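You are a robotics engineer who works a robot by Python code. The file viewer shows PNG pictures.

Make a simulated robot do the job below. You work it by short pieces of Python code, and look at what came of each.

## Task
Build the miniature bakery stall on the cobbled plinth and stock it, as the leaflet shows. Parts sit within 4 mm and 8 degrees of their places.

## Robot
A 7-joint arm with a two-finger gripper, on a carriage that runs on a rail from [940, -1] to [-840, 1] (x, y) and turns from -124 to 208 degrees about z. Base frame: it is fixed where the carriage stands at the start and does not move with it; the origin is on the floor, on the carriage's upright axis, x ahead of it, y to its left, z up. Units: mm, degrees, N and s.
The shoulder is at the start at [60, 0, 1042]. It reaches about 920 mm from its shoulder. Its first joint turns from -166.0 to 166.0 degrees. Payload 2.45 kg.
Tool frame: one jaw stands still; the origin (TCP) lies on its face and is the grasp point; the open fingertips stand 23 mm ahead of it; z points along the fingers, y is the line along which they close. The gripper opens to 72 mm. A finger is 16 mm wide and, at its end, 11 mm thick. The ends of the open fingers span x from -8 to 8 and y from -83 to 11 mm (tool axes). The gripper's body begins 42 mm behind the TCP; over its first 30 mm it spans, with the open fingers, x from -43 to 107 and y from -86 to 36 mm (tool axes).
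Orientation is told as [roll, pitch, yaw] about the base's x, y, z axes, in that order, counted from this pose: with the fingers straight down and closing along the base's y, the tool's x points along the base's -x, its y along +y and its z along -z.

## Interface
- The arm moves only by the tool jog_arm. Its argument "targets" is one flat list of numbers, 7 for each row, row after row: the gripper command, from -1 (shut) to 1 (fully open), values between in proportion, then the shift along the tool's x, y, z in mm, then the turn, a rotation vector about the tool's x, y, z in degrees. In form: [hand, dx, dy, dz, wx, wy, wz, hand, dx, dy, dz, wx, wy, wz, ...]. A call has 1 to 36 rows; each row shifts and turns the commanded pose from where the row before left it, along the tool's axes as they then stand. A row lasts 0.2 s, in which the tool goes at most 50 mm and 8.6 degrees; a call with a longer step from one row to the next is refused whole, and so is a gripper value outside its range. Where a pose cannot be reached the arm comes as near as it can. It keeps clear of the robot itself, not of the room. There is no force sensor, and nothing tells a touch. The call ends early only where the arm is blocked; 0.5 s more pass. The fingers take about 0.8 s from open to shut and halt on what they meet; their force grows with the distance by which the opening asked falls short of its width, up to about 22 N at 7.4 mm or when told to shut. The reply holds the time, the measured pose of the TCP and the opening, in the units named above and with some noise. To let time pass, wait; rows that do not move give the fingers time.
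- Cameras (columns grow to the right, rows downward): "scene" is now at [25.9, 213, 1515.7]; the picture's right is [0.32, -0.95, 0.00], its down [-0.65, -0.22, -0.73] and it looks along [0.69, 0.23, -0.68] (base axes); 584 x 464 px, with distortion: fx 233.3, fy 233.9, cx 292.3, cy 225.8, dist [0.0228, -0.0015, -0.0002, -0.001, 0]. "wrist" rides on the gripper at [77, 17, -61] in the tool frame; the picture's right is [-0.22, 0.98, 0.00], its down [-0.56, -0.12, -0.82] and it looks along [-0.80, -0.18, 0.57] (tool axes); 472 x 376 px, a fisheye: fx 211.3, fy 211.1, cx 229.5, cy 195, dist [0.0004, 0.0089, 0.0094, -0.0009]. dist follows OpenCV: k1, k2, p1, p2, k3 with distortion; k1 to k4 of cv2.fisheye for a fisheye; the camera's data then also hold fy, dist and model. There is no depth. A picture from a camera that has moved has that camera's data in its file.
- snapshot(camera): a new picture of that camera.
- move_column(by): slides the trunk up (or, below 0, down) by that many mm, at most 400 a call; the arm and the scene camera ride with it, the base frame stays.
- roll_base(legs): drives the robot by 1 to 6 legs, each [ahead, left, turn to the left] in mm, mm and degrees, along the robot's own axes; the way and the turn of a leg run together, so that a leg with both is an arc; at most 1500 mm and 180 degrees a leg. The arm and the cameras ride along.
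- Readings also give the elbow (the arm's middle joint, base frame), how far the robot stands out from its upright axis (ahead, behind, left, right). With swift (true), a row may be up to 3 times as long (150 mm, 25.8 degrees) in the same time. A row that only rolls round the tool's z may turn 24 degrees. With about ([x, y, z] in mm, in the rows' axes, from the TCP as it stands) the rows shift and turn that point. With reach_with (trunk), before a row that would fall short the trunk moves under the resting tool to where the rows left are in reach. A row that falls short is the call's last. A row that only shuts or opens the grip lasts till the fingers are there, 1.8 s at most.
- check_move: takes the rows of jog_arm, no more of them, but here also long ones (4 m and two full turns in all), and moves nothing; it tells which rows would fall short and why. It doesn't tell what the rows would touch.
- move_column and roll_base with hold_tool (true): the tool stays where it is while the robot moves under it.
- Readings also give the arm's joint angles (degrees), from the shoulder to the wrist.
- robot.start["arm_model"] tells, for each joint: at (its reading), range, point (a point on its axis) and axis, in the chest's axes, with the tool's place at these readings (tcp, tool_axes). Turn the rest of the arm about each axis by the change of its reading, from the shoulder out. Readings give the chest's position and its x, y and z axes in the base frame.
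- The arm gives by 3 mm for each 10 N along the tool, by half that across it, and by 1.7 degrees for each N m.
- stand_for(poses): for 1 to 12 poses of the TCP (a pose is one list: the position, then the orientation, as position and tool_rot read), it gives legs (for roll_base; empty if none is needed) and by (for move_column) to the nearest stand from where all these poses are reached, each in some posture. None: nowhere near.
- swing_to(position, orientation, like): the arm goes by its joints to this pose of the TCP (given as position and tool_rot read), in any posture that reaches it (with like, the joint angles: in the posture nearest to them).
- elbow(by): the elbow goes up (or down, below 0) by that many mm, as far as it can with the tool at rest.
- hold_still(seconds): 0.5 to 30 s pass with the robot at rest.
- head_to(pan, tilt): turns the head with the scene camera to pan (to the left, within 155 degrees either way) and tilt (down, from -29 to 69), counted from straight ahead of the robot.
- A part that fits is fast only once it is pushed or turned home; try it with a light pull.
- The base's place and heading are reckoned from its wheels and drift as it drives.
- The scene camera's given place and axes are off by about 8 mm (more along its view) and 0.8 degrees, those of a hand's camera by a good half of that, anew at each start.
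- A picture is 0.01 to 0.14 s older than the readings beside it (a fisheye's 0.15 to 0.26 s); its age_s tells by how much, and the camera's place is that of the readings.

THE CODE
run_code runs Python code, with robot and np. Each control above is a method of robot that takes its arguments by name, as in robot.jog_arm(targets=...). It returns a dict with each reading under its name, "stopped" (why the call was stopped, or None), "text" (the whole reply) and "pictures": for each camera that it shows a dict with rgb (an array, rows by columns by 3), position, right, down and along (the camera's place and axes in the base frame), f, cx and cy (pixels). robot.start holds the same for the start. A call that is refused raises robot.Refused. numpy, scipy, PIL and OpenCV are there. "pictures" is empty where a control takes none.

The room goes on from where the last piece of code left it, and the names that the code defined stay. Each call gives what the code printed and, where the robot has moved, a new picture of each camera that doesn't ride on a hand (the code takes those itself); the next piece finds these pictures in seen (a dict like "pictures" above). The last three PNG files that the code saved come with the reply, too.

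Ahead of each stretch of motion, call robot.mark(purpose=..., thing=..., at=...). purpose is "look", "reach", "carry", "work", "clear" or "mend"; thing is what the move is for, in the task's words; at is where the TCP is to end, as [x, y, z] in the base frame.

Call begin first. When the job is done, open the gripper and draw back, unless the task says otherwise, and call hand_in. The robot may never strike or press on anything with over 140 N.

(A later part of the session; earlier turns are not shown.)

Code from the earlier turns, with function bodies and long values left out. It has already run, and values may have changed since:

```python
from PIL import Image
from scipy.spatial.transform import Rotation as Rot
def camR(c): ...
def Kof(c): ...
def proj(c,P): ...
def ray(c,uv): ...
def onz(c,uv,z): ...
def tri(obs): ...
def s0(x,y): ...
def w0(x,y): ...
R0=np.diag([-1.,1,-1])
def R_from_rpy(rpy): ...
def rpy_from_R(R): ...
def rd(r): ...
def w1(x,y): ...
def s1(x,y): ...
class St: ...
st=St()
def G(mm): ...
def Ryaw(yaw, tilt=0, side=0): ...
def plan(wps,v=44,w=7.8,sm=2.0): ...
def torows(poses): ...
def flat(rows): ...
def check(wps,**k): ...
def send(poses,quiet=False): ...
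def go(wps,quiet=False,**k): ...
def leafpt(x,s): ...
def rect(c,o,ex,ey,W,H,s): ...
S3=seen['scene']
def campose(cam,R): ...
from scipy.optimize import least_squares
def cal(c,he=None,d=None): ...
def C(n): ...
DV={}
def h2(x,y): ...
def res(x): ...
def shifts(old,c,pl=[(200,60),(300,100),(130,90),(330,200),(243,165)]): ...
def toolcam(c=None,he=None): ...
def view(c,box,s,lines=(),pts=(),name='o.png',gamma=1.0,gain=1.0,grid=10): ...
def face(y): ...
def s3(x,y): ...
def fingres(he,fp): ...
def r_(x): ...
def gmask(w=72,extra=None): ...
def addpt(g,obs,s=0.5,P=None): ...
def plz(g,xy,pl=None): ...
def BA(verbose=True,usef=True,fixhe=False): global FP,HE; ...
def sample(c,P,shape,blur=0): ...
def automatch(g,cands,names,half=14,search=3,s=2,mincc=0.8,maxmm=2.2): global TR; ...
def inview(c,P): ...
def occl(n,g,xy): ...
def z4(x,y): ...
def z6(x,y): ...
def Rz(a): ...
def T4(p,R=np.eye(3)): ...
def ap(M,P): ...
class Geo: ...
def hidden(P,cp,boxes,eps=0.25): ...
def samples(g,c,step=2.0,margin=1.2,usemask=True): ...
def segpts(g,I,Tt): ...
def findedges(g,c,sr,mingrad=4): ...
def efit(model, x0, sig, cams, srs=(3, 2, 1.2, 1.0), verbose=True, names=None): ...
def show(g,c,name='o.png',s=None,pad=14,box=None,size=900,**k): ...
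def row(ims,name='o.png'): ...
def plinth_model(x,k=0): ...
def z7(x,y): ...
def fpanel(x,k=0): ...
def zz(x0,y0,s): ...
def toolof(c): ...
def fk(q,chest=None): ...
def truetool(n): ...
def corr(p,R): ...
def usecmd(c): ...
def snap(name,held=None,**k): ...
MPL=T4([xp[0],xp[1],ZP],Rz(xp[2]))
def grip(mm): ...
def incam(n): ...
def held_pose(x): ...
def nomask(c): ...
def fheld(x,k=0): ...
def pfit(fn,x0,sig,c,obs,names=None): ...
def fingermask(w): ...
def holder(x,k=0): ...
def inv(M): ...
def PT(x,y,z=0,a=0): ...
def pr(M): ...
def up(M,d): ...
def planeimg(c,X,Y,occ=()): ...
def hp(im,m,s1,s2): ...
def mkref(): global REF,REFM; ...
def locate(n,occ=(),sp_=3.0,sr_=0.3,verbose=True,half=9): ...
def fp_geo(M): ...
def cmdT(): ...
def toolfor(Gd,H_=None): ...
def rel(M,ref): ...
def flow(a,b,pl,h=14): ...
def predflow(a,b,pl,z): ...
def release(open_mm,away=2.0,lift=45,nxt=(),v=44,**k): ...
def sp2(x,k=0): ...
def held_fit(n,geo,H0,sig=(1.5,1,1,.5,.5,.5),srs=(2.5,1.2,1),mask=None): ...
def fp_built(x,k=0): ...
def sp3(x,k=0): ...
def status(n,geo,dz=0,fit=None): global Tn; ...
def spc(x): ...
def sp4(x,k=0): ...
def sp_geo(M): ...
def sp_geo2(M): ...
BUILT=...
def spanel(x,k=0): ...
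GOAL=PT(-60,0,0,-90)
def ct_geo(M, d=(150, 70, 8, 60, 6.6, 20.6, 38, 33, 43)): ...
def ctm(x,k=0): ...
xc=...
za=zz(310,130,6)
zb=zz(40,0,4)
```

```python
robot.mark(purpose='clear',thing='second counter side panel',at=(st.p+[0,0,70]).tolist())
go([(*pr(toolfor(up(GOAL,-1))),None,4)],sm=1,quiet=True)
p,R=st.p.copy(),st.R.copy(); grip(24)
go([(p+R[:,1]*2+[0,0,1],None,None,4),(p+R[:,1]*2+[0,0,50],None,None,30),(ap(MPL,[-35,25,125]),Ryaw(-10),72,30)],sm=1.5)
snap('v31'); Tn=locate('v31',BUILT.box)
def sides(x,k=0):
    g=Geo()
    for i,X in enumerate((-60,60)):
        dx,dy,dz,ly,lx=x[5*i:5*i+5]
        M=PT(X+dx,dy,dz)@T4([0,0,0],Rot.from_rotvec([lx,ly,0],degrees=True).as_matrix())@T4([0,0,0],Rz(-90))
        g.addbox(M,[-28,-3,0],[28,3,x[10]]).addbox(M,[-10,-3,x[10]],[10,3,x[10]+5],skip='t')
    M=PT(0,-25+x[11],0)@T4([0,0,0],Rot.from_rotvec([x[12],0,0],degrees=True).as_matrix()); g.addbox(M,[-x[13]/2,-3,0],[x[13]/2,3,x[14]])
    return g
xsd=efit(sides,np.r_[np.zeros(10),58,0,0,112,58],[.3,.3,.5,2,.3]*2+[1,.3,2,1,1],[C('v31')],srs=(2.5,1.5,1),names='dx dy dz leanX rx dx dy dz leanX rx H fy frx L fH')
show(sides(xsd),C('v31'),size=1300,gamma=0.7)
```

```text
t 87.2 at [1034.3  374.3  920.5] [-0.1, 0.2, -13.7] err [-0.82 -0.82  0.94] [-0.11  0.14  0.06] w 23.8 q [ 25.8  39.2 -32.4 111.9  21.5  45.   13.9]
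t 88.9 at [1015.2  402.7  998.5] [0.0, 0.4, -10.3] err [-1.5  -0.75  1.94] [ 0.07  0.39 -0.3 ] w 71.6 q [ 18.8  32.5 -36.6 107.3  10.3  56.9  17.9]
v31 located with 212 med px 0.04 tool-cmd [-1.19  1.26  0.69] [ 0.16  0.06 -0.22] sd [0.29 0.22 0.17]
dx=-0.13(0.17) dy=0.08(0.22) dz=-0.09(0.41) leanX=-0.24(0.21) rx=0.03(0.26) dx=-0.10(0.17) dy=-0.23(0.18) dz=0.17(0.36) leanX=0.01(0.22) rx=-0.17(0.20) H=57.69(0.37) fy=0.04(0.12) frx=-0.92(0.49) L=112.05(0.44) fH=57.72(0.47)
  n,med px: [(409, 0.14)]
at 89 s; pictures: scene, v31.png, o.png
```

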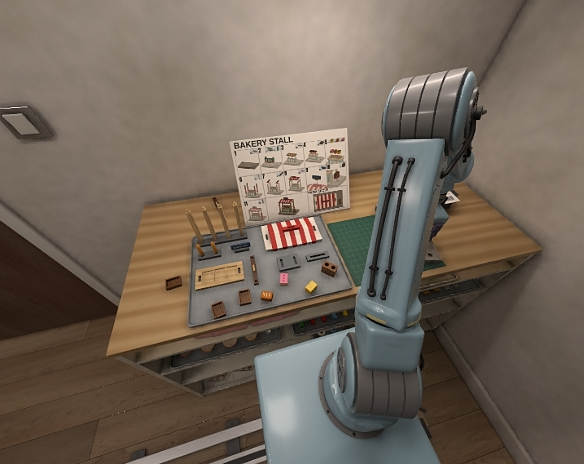

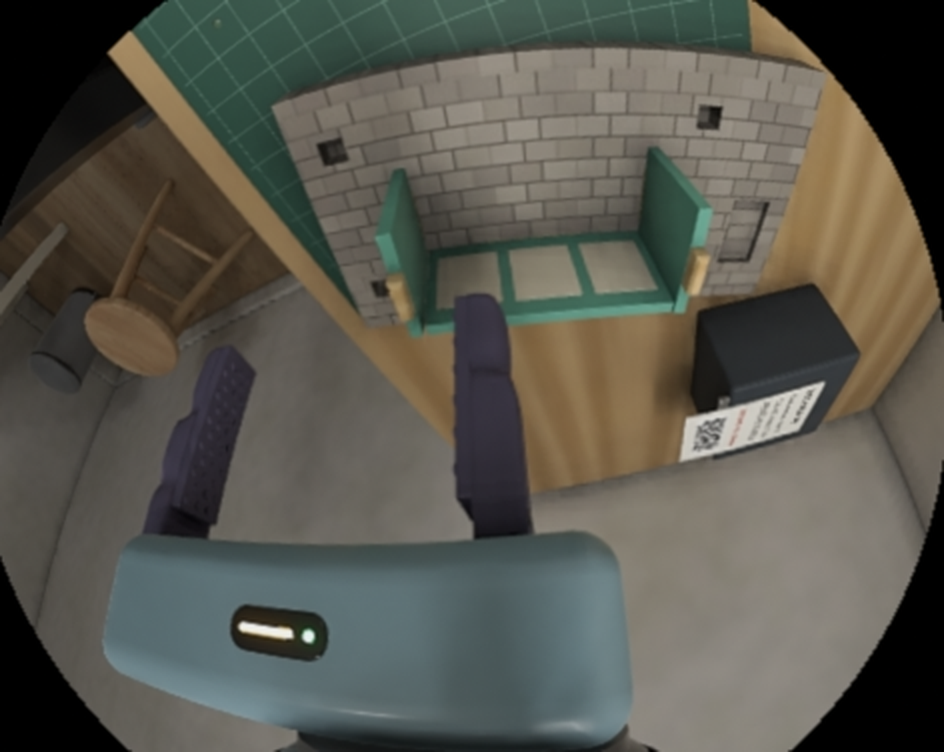

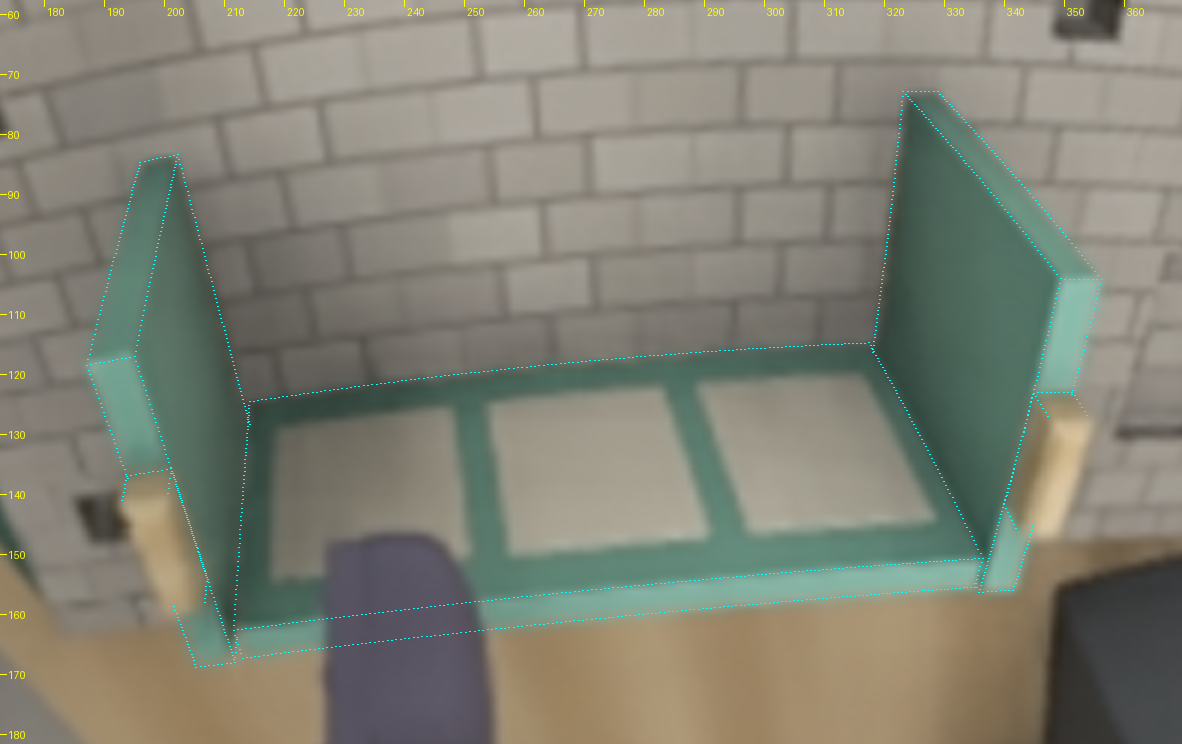

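```python
robot.mark(purpose='reach',thing='counter top',at=[392,467,875])
go([([450,455,985],Ryaw(0,-8)),([392,462,950],Ryaw(0,-12))],sm=1.5)
snap('v32')
def multi(model,ns,x0,sig,names,dsig=(.5,.5,.5),srs=(2,1.2,1),cams=None):
    # first view is the reference, the others may shift a little
    n0=len(x0); m=len(ns)-1
    def mod(x,k):
        g=model(x[:n0],k)
        if k>0:
            d=x[n0+3*(k-1):n0+3*k]; h=Geo(); h.seg=[(a+d,b+d,n) for a,b,n in g.seg]; h.box=[(T4(d)@M,lo,hi) for M,lo,hi in g.box]; return h
        return g
    x=efit(mod,np.r_[x0,np.zeros(3*m)],list(sig)+list(dsig)*m,[C(n) for n in ns] if cams is None else cams,srs=srs,names=names+' d'*(3*m)); return x[:n0]
CTN='x y z a L W T sx sw sl rx rw rl'
xc=multi(ctm,['v32','v27','v20'],xc,[3,3,3,1,3,2,2,0,.5,1,1,1,1],CTN)
show(ctm(xc),C('v32'),size=1000)
```

```text
t 93.0 at [391.8 460.3 952.7] [0.2, 12.0, -0.1] err [-0.2 -1.7  2.7] [ 0.2  -0.   -0.14] w 71.6 q [-46.2  33.6 -20.3 110.9  26.5  42.5  79.6]
x=393.07(0.15) y=432.07(0.12) z=860.55(0.29) a=0.04(0.06) L=146.32(0.33) W=68.98(0.15) T=9.56(0.18) sw=6.02(0.34) sl=21.29(0.33) rx=37.53(0.11) rw=33.73(0.19) rl=43.72(0.16) d=0.13(0.35) d=-0.30(0.22) d=0.38(0.33) d=0.00(0.39) d=0.11(0.27) d=0.19(0.39)
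  n,med px: [(201, 0.15), (267, 0.07), (85, 0.08)]
at 93 s; pictures: scene, v32.png, o.png
```

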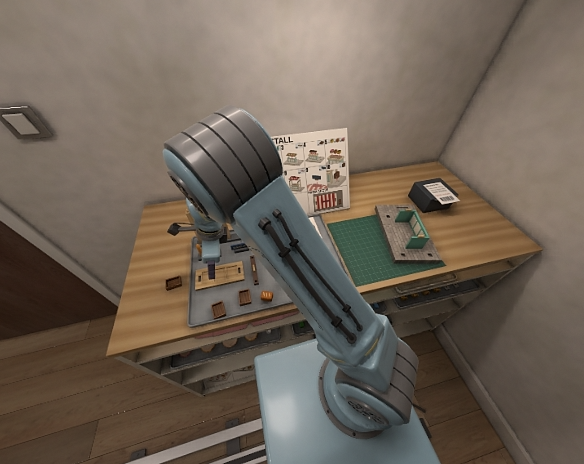

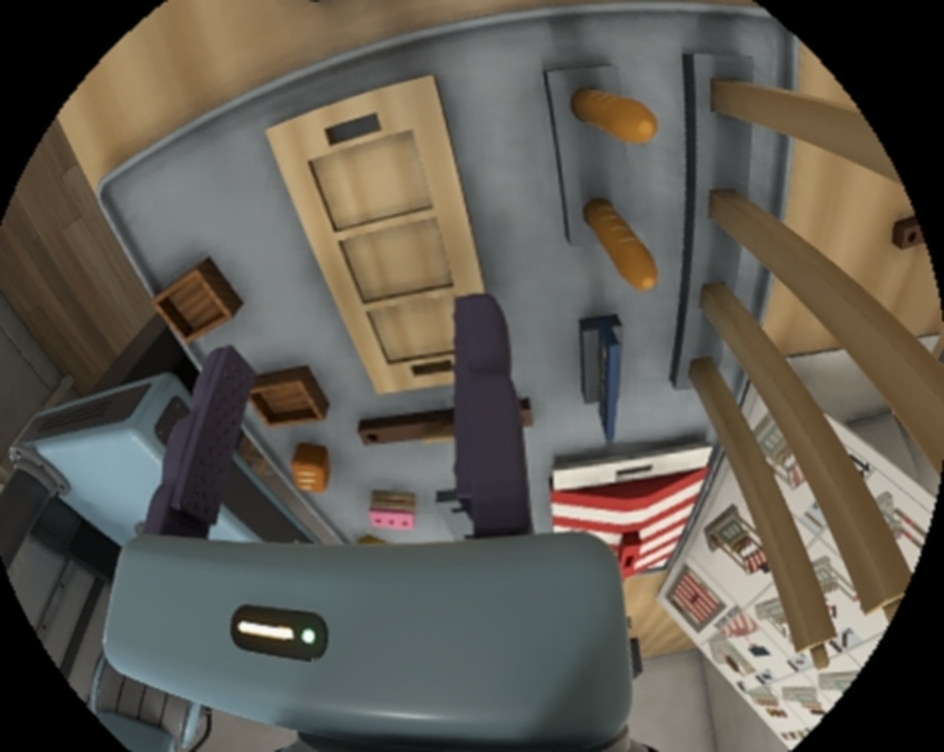

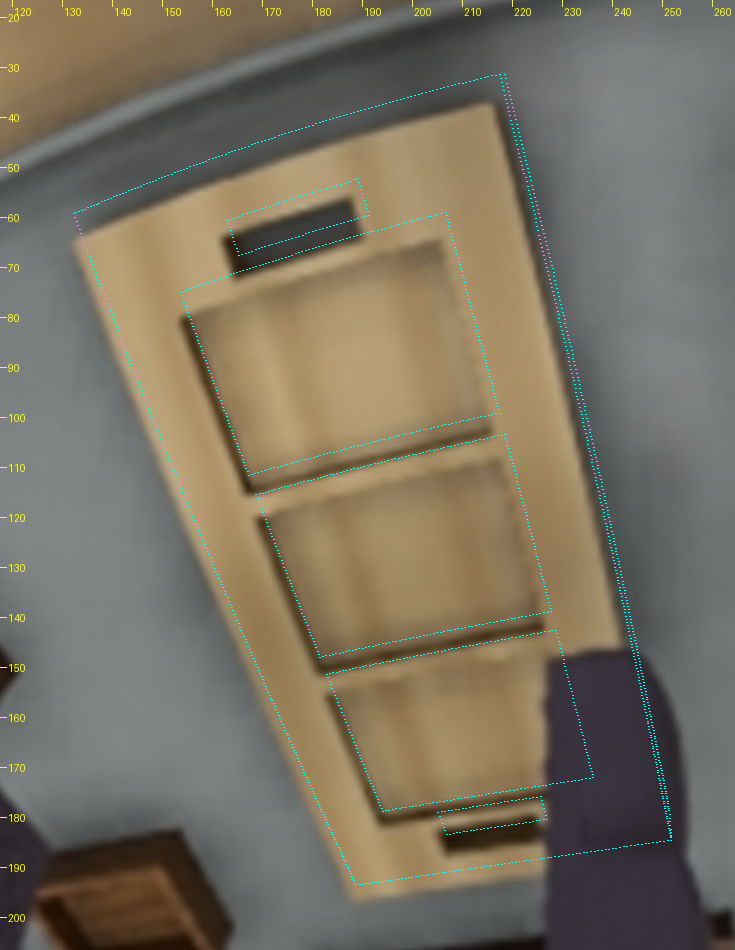

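```python
z_=zz(118,17,5)
xc=np.array([392,432,860.5,0,147.5,69.4,9.6,60,6.6,20.8,38,33.7,43.9])
x1=pfit(lambda x:ap(T4(x[:3],Rz(x[3])),[[-x[4]/2,-x[5]/2,0],[-x[4]/2,x[5]/2,0],[x[4]/2,-x[5]/2,0],[-63.3,-10.4,0],[-63.3,10.4,0],[-56.7,10.4,0],[-56.7,-10.4,0],[56.7,-10.4,0],[63.3,-10.4,0]]),xc,[5,5,5,2,3,2]+[0]*7,C('v32'),[z_(75,243),z_(495,101),z_(352,903),z_(222,237),z_(351,197),z_(364,238),z_(234,279),z_(439,829),z_(445,856)])
xc=efit(ctm,x1,[3,3,3,1,3,2,0.01,0,.5,1,1,1,1],[C('v32')],srs=(1.2,1),names=CTN)
show(ctm(xc),C('v32'),size=1000)
```

```text
[395.77 431.32 863.66   0.05 143.61  68.1    9.6   60.     6.6   20.8   38.    33.7   43.9 ] res [-0.66 -0.46  0.1   0.27  0.43 -0.64  0.02  0.33  0.03  0.15 -0.13  0.07  0.3  -0.3  -0.37  0.51  0.27 -0.09]
x=395.80(0.08) y=430.87(0.07) z=862.95(0.19) a=-0.01(0.05) L=144.11(0.18) W=67.97(0.11) T=9.60(0.01) sw=7.20(0.12) sl=21.14(0.22) rx=37.00(0.06) rw=33.33(0.09) rl=43.25(0.12)
  n,med px: [(486, 0.1)]
at 93 s; pictures: o.png
```

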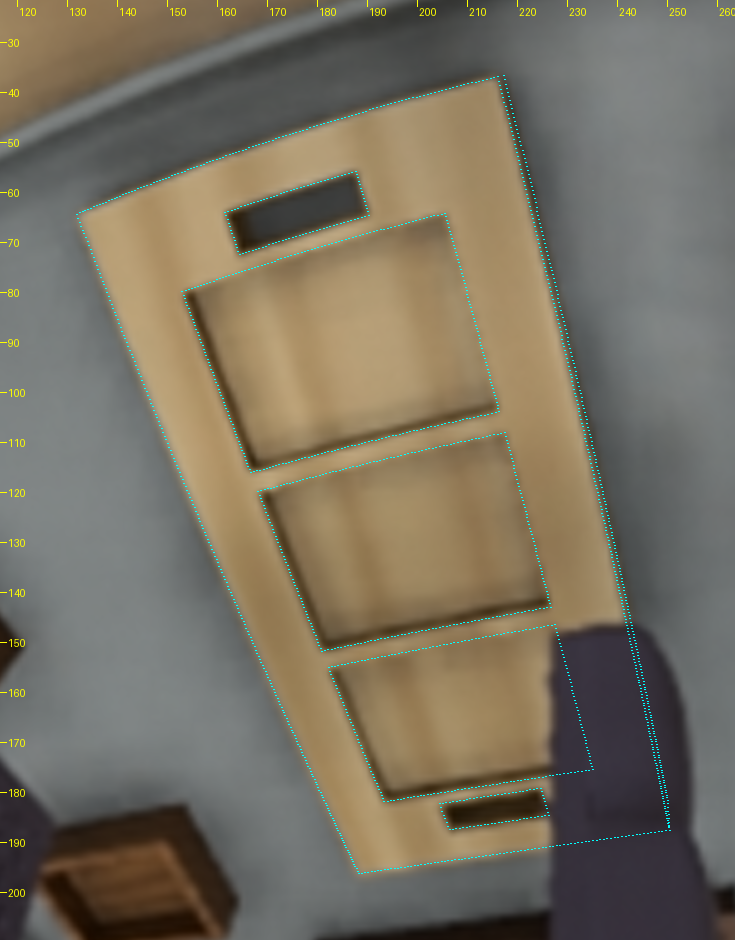

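```python
CTD=(144,68,10,60,7.1,21.1,37,33.3,43.3)
go([([395.8,466.1,905],Ryaw(0)),([395.8,466.1,878.6],None,None,14)],sm=1.5)
snap('v33',save=False)
xc2=efit(lambda x,k:ct_geo(T4(x[:3],Rz(x[3])),CTD),xc[:4],[3,3,3,1],[C('v33')],srs=(3,1.5,1),names='x y z a')
show(ct_geo(T4(xc2[:3],Rz(xc2[3])),CTD),C('v33'),size=1000)
```

```text
t 94.8 at [395.5 464.9 881.1] [-0.1, 0.2, 0.0] err [-0.3 -1.2  2.5] [-0.1  0.2  0. ] w 71.6 q [-52.2  44.4 -25.4 107.5  21.   40.9  87.3]
x=396.27(0.02) y=430.40(0.04) z=862.60(0.05) a=-0.05(0.04)
  n,med px: [(469, 0.13)]
at 95 s; pictures: scene, o.png
```

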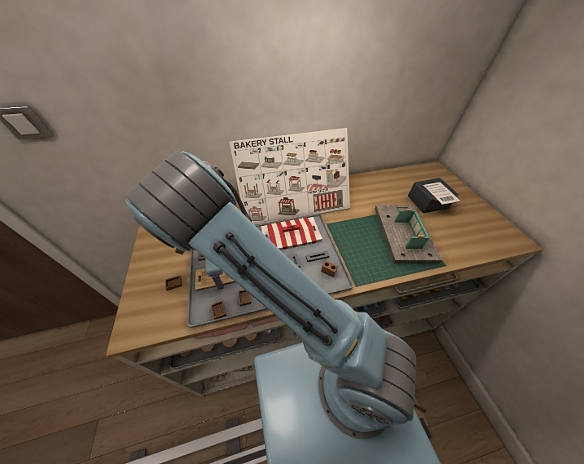

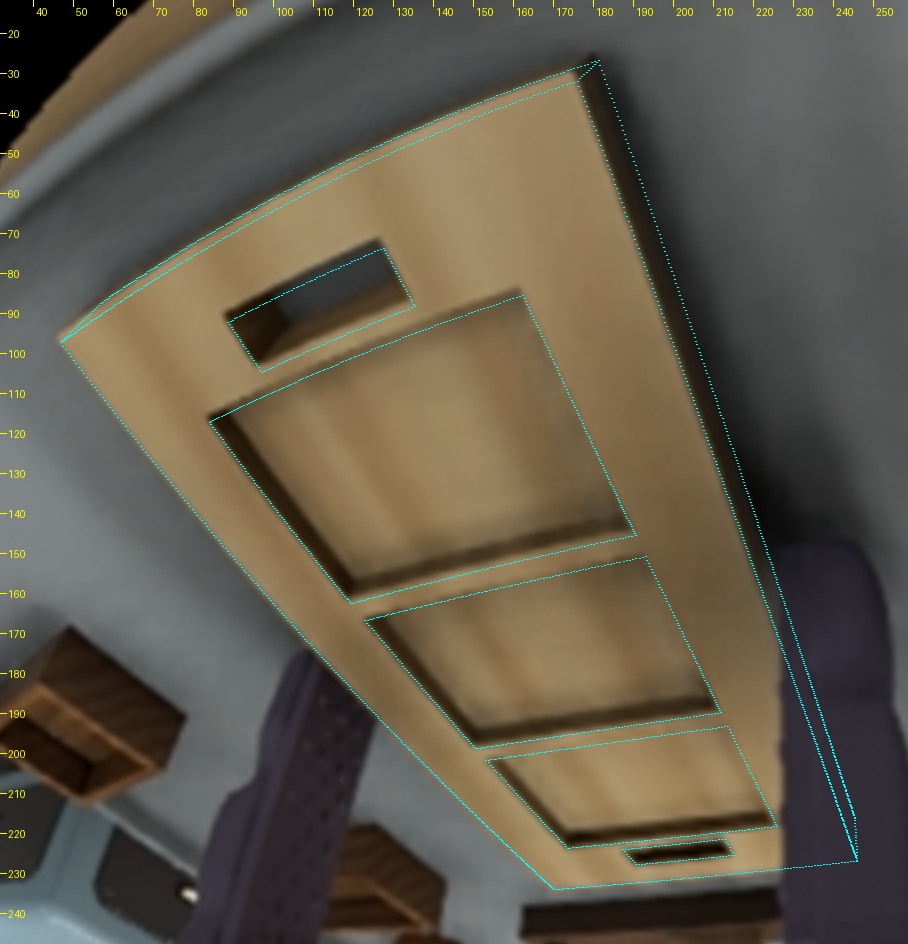

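```python
grip(0)
H=T4([-0.4,-33.5,15.8],R0)
GOAL=PT(0,0,68); OFF=T4([0,0,0.3])
robot.mark(purpose='carry',thing='counter top',at=toolfor(GOAL)[:3,3].tolist())
go([([395.8,464,905],None,None,20),([420,455,975],None,None,35),([520,445,1000],Ryaw(8)),pr(toolfor(PT(0,30,112))),(*pr(toolfor(PT(0,0,95))),None,25),(*pr(toolfor(PT(0,0,79.5))),None,12)],sm=1.5)
c=snap('v34')
Tn=locate('v34',ct_geo(cmdT()@H,CTD).box+BUILT.box); print('part vs goal',rel(Tn@H,GOAL))
def ctg(M): return ct_geo(M,CTD)
H2=held_fit('v34',ctg,H,sig=(2,2,2,1.5,1.5,1),srs=(3,2,1.2,1),mask=gmask(68)); print('part vs goal',rel(Tn@H2,GOAL))
g=ctg(Tn@H2); g.seg+=BUILT.seg; g.box+=BUILT.box
show(g,C('v34'),size=1100)
```

```text
t 96.3 at [395.4 464.8 881.3] [-0.1, 0.2, 0.1] err [-0.4 -1.3  2.7] [-0.1  0.2  0.1] w 66.8 q [-52.2  44.3 -25.4 107.6  21.   40.9  87.3]
t 101.0 at [1016.2  438.7  967.6] [0.1, -0.1, 76.0] err [-0.46 -0.38  1.04] [ 0.12  0.07 -0.25] w 66.8 q [ 30.4  34.4 -17.  103.7   0.6  51.1 -53.1]
v34 located with 72 med px 0.05 tool-cmd [-0.23  0.38  0.19] [ 0.03  0.17 -0.24] sd [0.54 0.21 0.26]
part vs goal [ 0.17  0.36 11.28  0.18  0.01 -0.24]
dx=-0.24(0.03) dy=-0.40(0.05) dz=0.88(0.07) rx=0.92(0.10) ry=-0.33(0.06) rz=0.04(0.05)
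  n,med px: [(520, 0.18)]
part vs goal [ 0.41 -0.04 10.4  -0.75 -0.31 -0.28]
at 101 s; pictures: scene, v34.png, o.png
```

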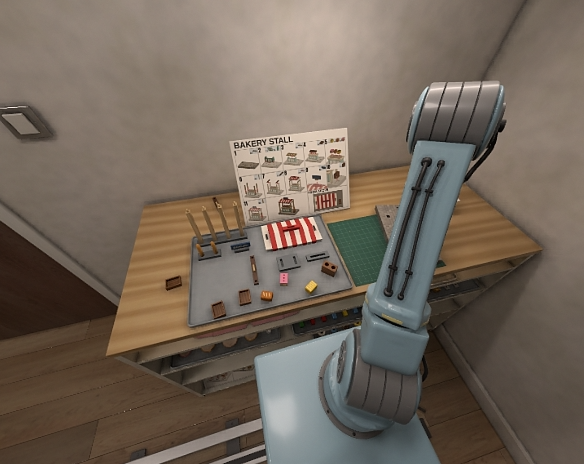

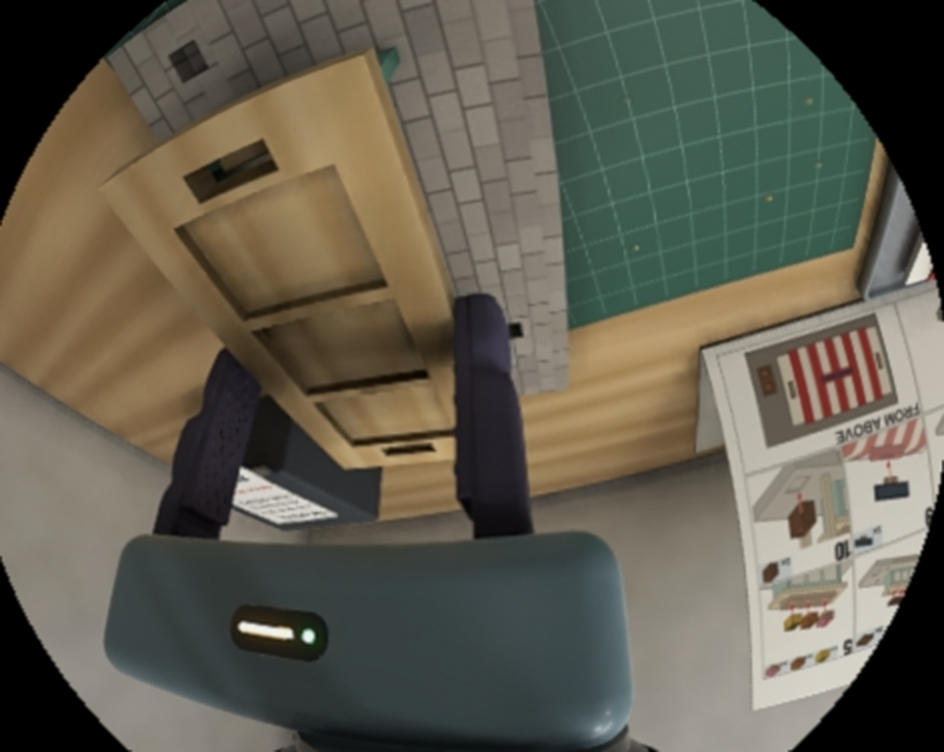

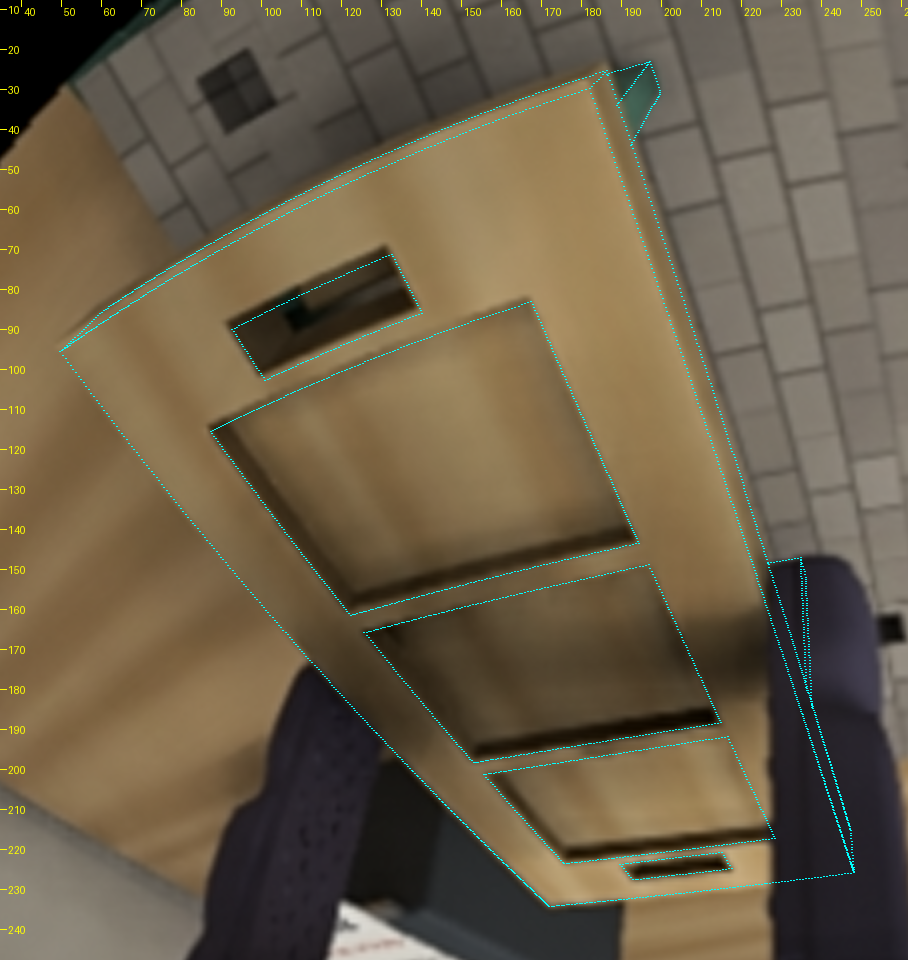

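```python
def ctg(M,d=CTD):
    L,W,T,sx,sw,sl,rx,rw,rl=d; g=Geo().addbox(M,[-L/2,-W/2,-T],[L/2,W/2,0],edges=False).addrect(M,0,0,L,W)
    for i in (-1,1): g.addrect(M,i*sx,0,sw,sl)
    for i in (-1,0,1): g.addrect(M,i*rx,0,rw,rl)
    return g
H3=H2@T4([-0.7,0,0])
H3=held_fit('v34',ctg,H3,sig=(2,2,2,1.5,1.5,1),srs=(2,2,2,1.5,1.2,1,1),mask=gmask(68)); print(H3[:3,3],'part vs goal',rel(Tn@H3,GOAL))
g=ctg(Tn@H3); g.seg+=BUILT.seg; g.box+=BUILT.box
show(g,C('v34'),size=1100)
```

```text
dx=0.48(0.03) dy=0.45(0.04) dz=-0.75(0.05) rx=-0.64(0.08) ry=-0.03(0.04) rz=-0.05(0.04)
  n,med px: [(595, 0.16)]
[  0.54 -33.44  15.94] part vs goal [-0.77  0.42 11.14 -0.1  -0.35 -0.23]
at 101 s; pictures: o.png
```

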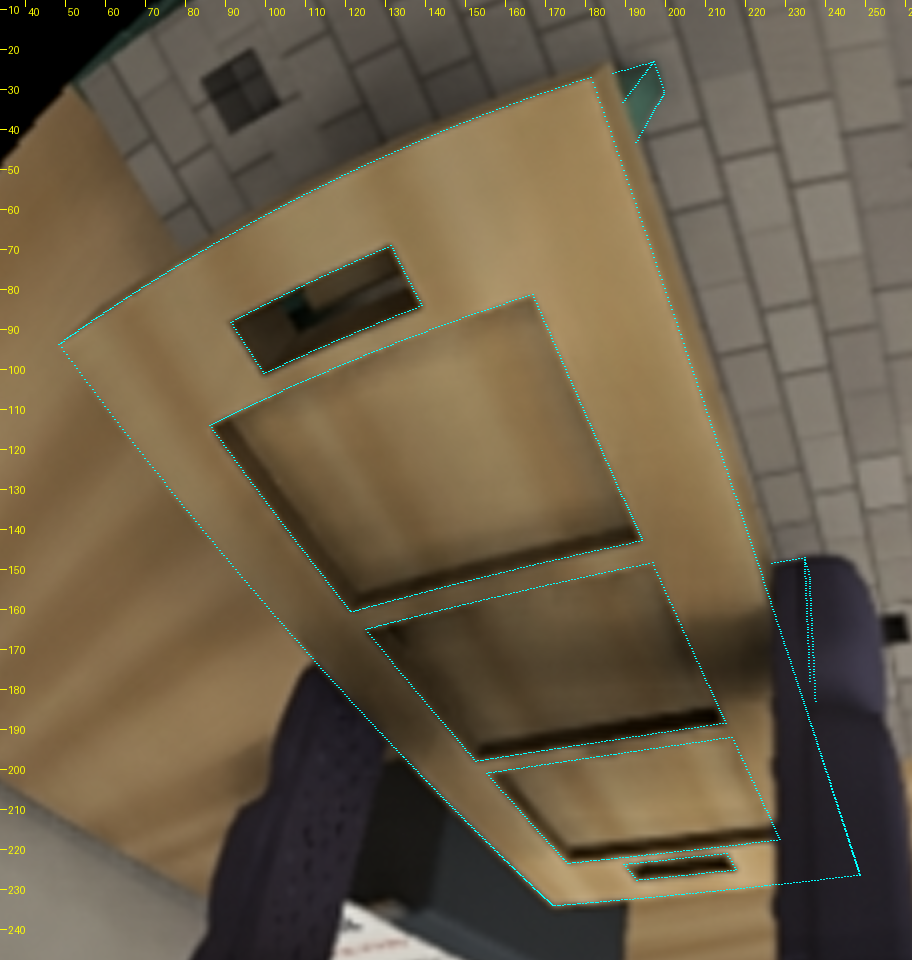

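```python
H=H3.copy(); OFF=inv(Tn)@cmdT(); GOAL=PT(-0.2,0,68)
go([(*pr(toolfor(up(GOAL,9))),None,3),(*pr(toolfor(up(GOAL,1.5))),None,3)],sm=1)
def status(n,geo,dz=0,fit=None,**k):
    global Tn,H2
    snap(n,save=False); DV[n]=np.r_[0,0,0,0,0,dz*1.]
    Tn=locate(n,geo(up(cmdT(),dz)@H).box+BUILT.box,sp_=3); print('part vs goal',rel(Tn@H,GOAL))
    if fit is not None:
        H2=held_fit(n,fit,H,**k); print('refit part vs goal',rel(Tn@H2,GOAL))
status('v35',ctg,0,ctg,sig=(2,2,2,1.5,1.5,1),srs=(2,2,1.5,1,1),mask=gmask(68))
show(ctg(Tn@H2),C('v35'),size=1000)
```

```text
t 102.8 at [1017.   438.6  957.3] [0.2, 0.3, 76.5] err [-0.22 -0.88  0.33] [0.07 0.08 0.02] w 66.8 q [ 30.6  35.5 -16.7 103.5   0.7  50.4 -53.4]
v35 located with 54 med px 0.03 tool-cmd [0.18 0.71 0.07] [-0.12  0.06  0.06] sd [0.61 0.28 0.3 ]
part vs goal [ 0.56 -0.37  1.47 -0.15  0.12  0.3 ]
dx=-0.00(0.03) dy=-0.05(0.04) dz=0.07(0.05) rx=0.05(0.08) ry=0.05(0.04) rz=0.04(0.04)
  n,med px: [(598, 0.16)]
refit part vs goal [ 0.56 -0.41  1.4  -0.2   0.17  0.26]
at 103 s; pictures: scene, o.png
```

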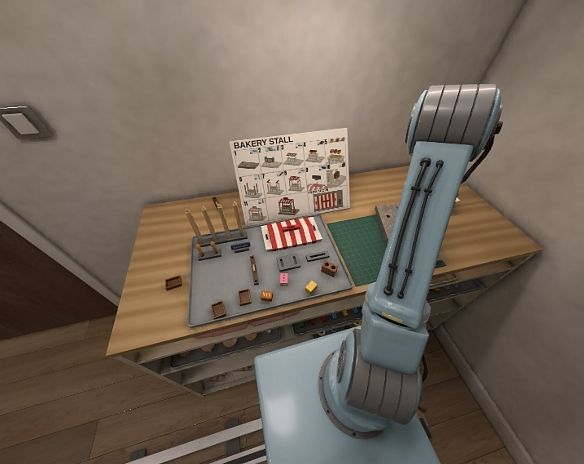

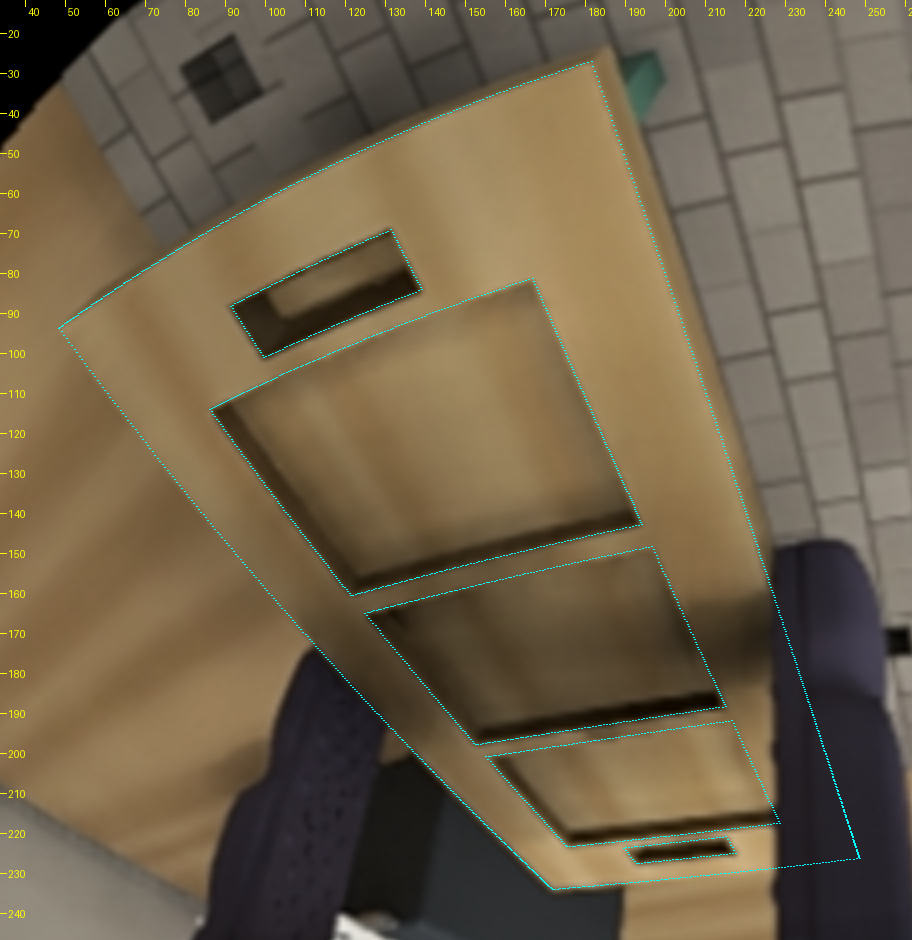

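```python
robot.mark(purpose='work',thing='press the counter top home',at=toolfor(GOAL)[:3,3].tolist())
go([(*pr(toolfor(up(GOAL,-3.2))),None,3)],sm=1)
status('v36',ctg,3,ctg,sig=(2,2,2,1.5,1.5,1),srs=(2,2,1.5,1,1),mask=gmask(68))
row([view(C('v32'),(65,120,180,260),7,name=None,gamma=0.7),view(C('v33'),(15,155,160,265),6,name=None,gamma=0.7)],'a.png')
```

```text
t 104.1 at [1017.5  438.   955.9] [0.0, 0.1, 76.5] err [ 0.28 -1.48  3.63] [ 0.21 -0.16  0.02] w 66.8 q [ 30.6  35.7 -16.6 103.7   1.   49.7 -53.2]
v36 located with 60 med px 0.05 tool-cmd [0.25 0.84 2.97] [ 0.14 -0.15  0.06] sd [0.61 0.18 0.28]
part vs goal [ 0.78 -0.44 -0.25 -0.29 -0.18  0.3 ]
dx=-0.00(0.03) dy=-0.04(0.04) dz=0.07(0.05) rx=0.04(0.08) ry=0.03(0.04) rz=0.03(0.04)
  n,med px: [(586, 0.15)]
refit part vs goal [ 0.79 -0.48 -0.32 -0.33 -0.15  0.27]
at 105 s; pictures: scene, a.png
```

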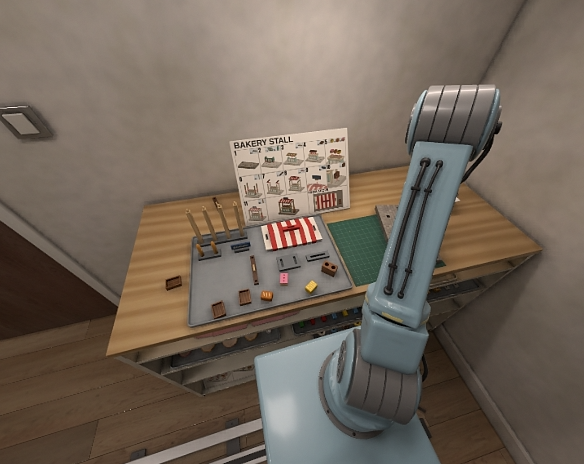

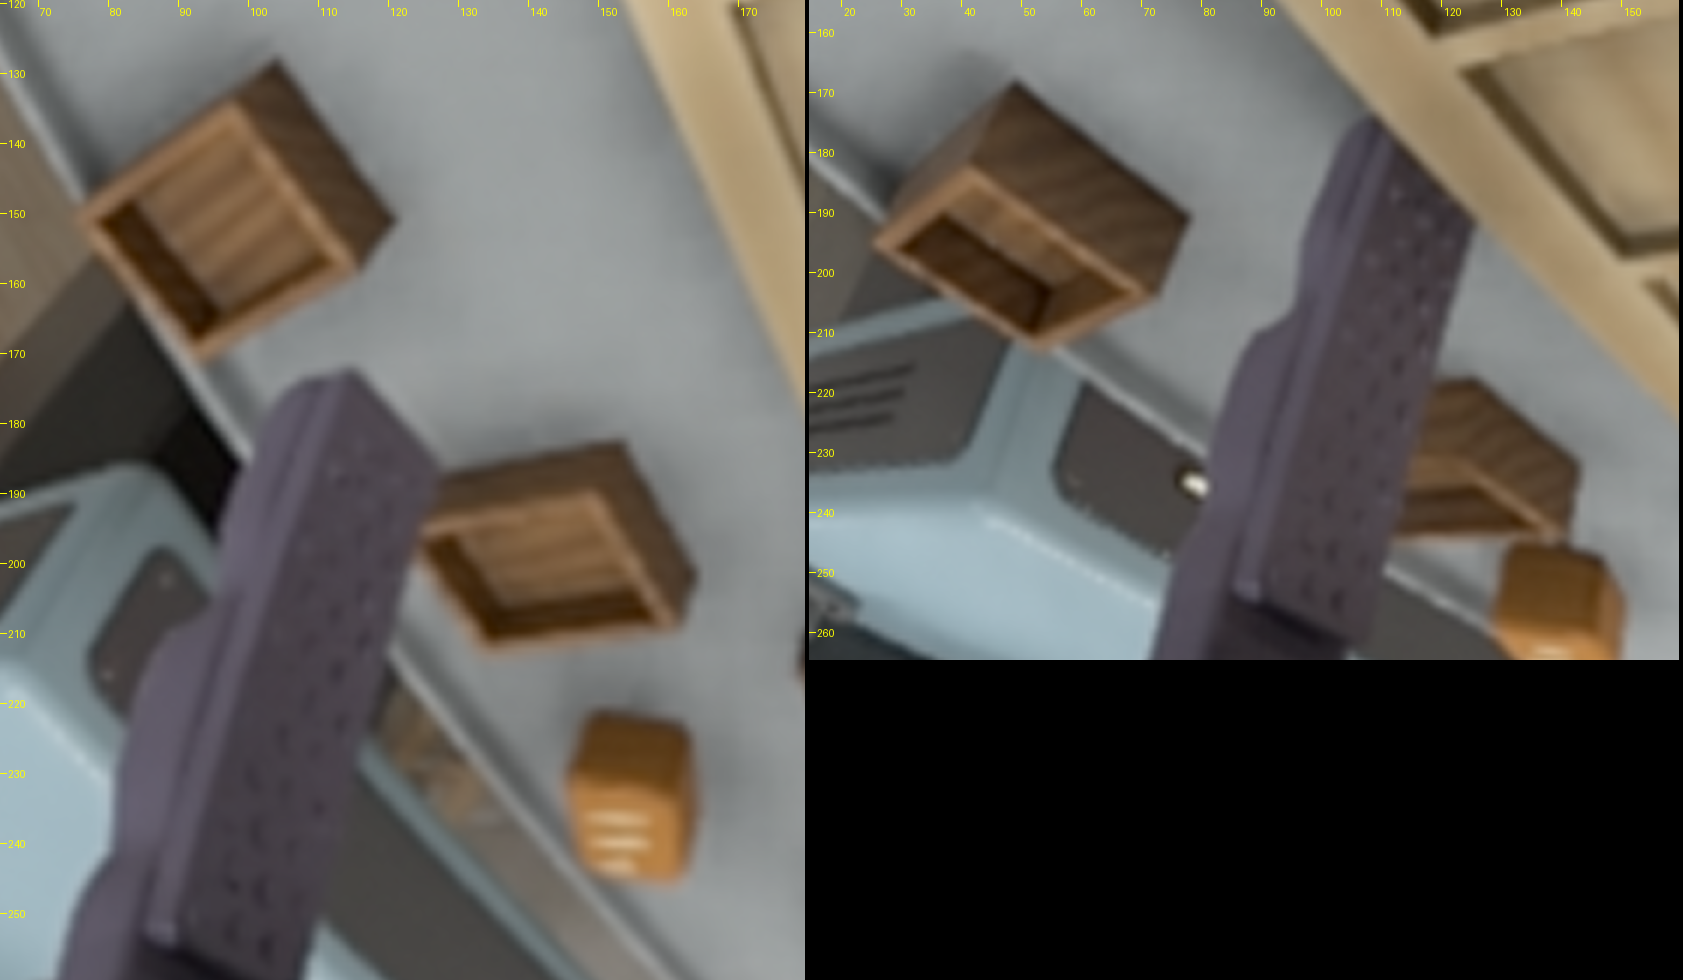

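```python
MCT=PT(0.2,-0.2,67.8,0.1)
BUILT.addbox(MCT,[-72,-34,-10],[72,34,0])
def crate_geo(M,d=(32,42,16,3),bottom=True):   # origin: middle of the rim; y along the long side
    W,L,Hh,t=d; g=Geo().addbox(M,[-W/2,-L/2,-Hh],[W/2,L/2,0],skip='' if bottom else 'b'); g.addrect(M,0,0,W-2*t,L-2*t); return g
def mfit(fn,x0,sig,obs,names=''):
    # obs: list of (cam, index of model point, uv)
    x0=np.array(x0,float); sig=np.array(sig,float); fr=sig>0
    def f(y):
        z=x0.copy(); z[fr]=y; P=fn(z); return np.r_[np.concatenate([(proj(c,P[i])[0]-np.array(uv))/0.5 for c,i,uv in obs]),(y-x0[fr])/sig[fr]]
    s=least_squares(f,x0[fr]); x=x0.copy(); x[fr]=s.x; print(x,'rms px',np.std(s.fun[:2*len(obs)])*.5); return x
def boxpts(x):  # x y z a W L H ; 0-3 top (--,+-,++,-+), 4-7 bottom
    W,L,Hh=x[4:7]; return ap(T4(x[:3],Rz(x[3])),[[i*W/2,j*L/2,z] for z in (0,-Hh) for i,j in ((-1,-1),(1,-1),(1,1),(-1,1))])
za=zz(65,120,7); zb=lambda x,y:zz(15,155,6)(x-809,y); a,b=C('v32'),C('v33')
k1=mfit(boxpts,[383,318,868,12,32,42,16],[20,20,10,20,5,5,5],[(a,0,za(76,214)),(a,1,za(203,364)),(a,2,za(364,269)),(a,3,za(233,96)),(a,7,za(277,59)),(a,6,za(399,220)),(b,0,zb(873,243)),(b,1,zb(1042,353)),(b,2,zb(1160,297)),(b,3,zb(970,163)),(b,7,zb(1016,80)),(b,6,zb(1193,217))])
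k2=mfit(boxpts,np.r_[457,340,k1[2],0,k1[4:]],[20,20,1,20,.1,.1,.1],[(a,1,za(482,659)),(a,2,za(684,629)),(a,3,za(598,490)),(a,7,za(626,440)),(a,6,za(698,577)),(b,3,zb(1466,456)),(b,7,zb(1476,377)),(b,6,zb(1581,466))])
def crm(x,k=0): return crate_geo(T4(x[:3],Rz(x[3])),x[4:8])
CRN='x y z a W L H t'
k1=multi(crm,['v32','v33'],np.r_[k1,3],[2,2,2,2,2,2,2,1],CRN,srs=(1.5,1,1))
row([show(crm(k1),a,None,size=600,gamma=.7),show(crm(k1),b,None,size=600,gamma=.7),show(crm(np.r_[k2,3]),a,None,size=600,gamma=.7)])
print('stray crate',onz(S3,[s3(64,598),s3(152,573),s3(161,625),s3(70,650)],865), 'check',onz(S3,[s3(338,742),s3(405,725),s3(427,808),s3(357,822)],868),boxpts(k1)[:4])
```

```text
[388.28 317.79 865.96  10.22  31.75  41.93  12.88] rms px 0.36710985087119213
[463.99 337.71 865.88  -0.2   31.75  41.93  12.88] rms px 0.49816739775052393
x=388.69(0.32) y=317.36(0.80) z=865.88(0.77) a=9.87(0.21) W=32.24(0.22) L=42.03(0.32) H=13.35(0.14) t=3.09(0.10) d=-0.61(0.21) d=-0.42(0.39) d=-0.05(0.42)
  n,med px: [(131, 0.1), (143, 0.11)]
stray crate [[230.22 461.43 865.  ]
 [272.12 465.64 865.  ]
 [278.7  433.65 865.  ]
 [236.41 430.37 865.  ]] check [[364.57 348.07 868.  ]
 [395.44 348.89 868.  ]
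 [403.58 306.22 868.  ]
 [372.58 307.52 868.  ]] [[376.41 293.9  865.88]
 [408.17 299.42 865.88]
 [400.97 340.83 865.88]
 [369.2  335.3  865.88]]
at 105 s; pictures: o.png
```

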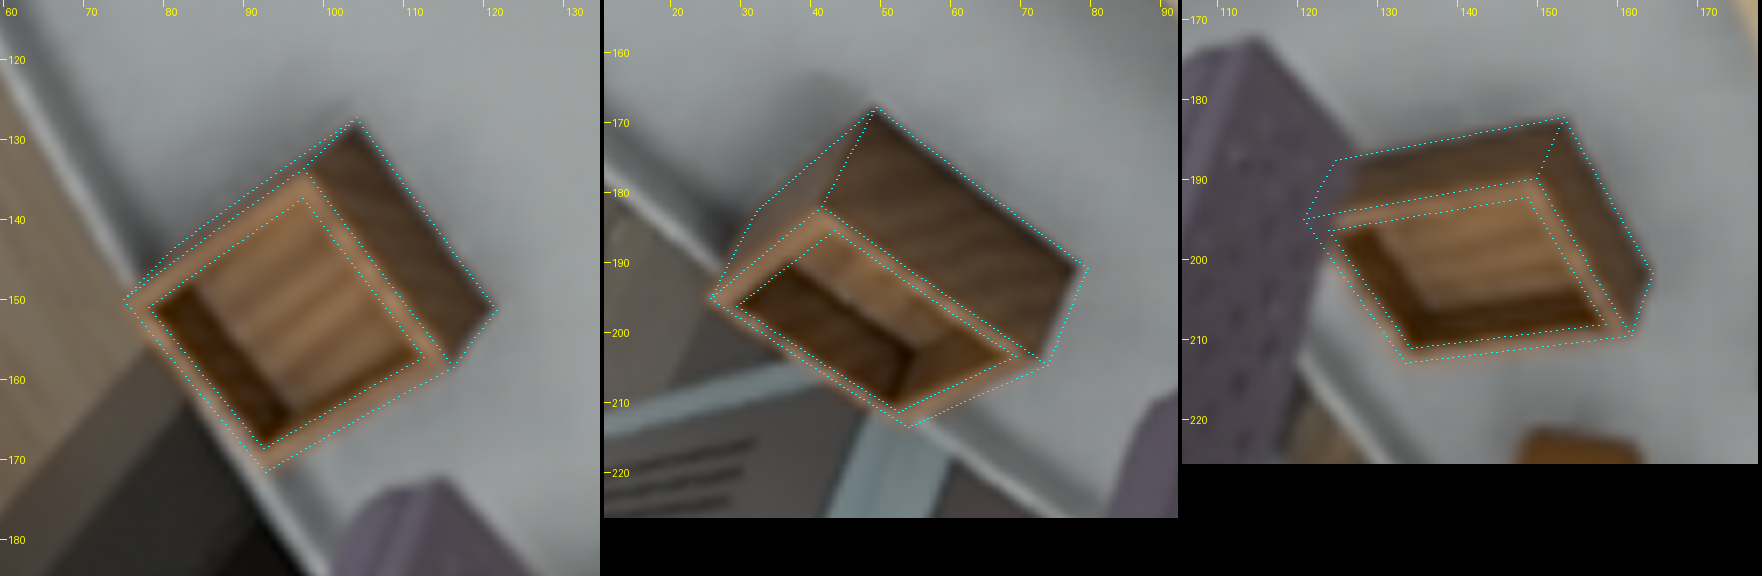

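```python
def let_go(thing,open_mm,lift,nxt_thing,nxt_at,wps,away=2.0,relax=0.0):
    robot.mark(purpose='clear',thing=thing,at=(st.p+[0,0,lift]).tolist())
    if relax: go([(st.p+[0,0,relax],None,None,4)],sm=1,quiet=True)
    p,R=st.p.copy(),st.R.copy(); send([[p,R,G(open_mm)]],quiet=True)
    if nxt_thing: robot.mark(purpose='reach',thing=nxt_thing,at=list(map(float,nxt_at)))
    return go([(p+R[:,1]*away+[0,0,0.5],None,None,3),(p+R[:,1]*away+[0,0,lift],None,None,28)]+list(wps),sm=1.5)
let_go('counter top',72,28,'first crate',[464,359,882],[([960,430,990],Ryaw(70),54),([500,365,960],Ryaw(0)),([464,360,922],Ryaw(0))],relax=2.2)
snap('v37')
CRD=(32,42,13,3)
k2=efit(crm,np.r_[k2[:4],CRD],[3,3,2,3,0,0,0,0],[C('v37')],srs=(4,3,2,1.5,1,1),names=CRN)
show(crm(k2),C('v37'),gamma=.7)
```

```text
t 109.7 at [463.1 359.2 922.9] [0.5, 0.0, -0.1] err [-0.9 -0.8  0.9] [ 0.5 -0.  -0.1] w 53.9 q [-60.2  29.2 -30.8 131.8  26.4  30.4  84.9]
x=462.11(0.12) y=338.21(0.07) z=867.49(0.18) a=0.22(0.15)
  n,med px: [(234, 0.11)]
at 110 s; pictures: scene, v37.png, o.png
```

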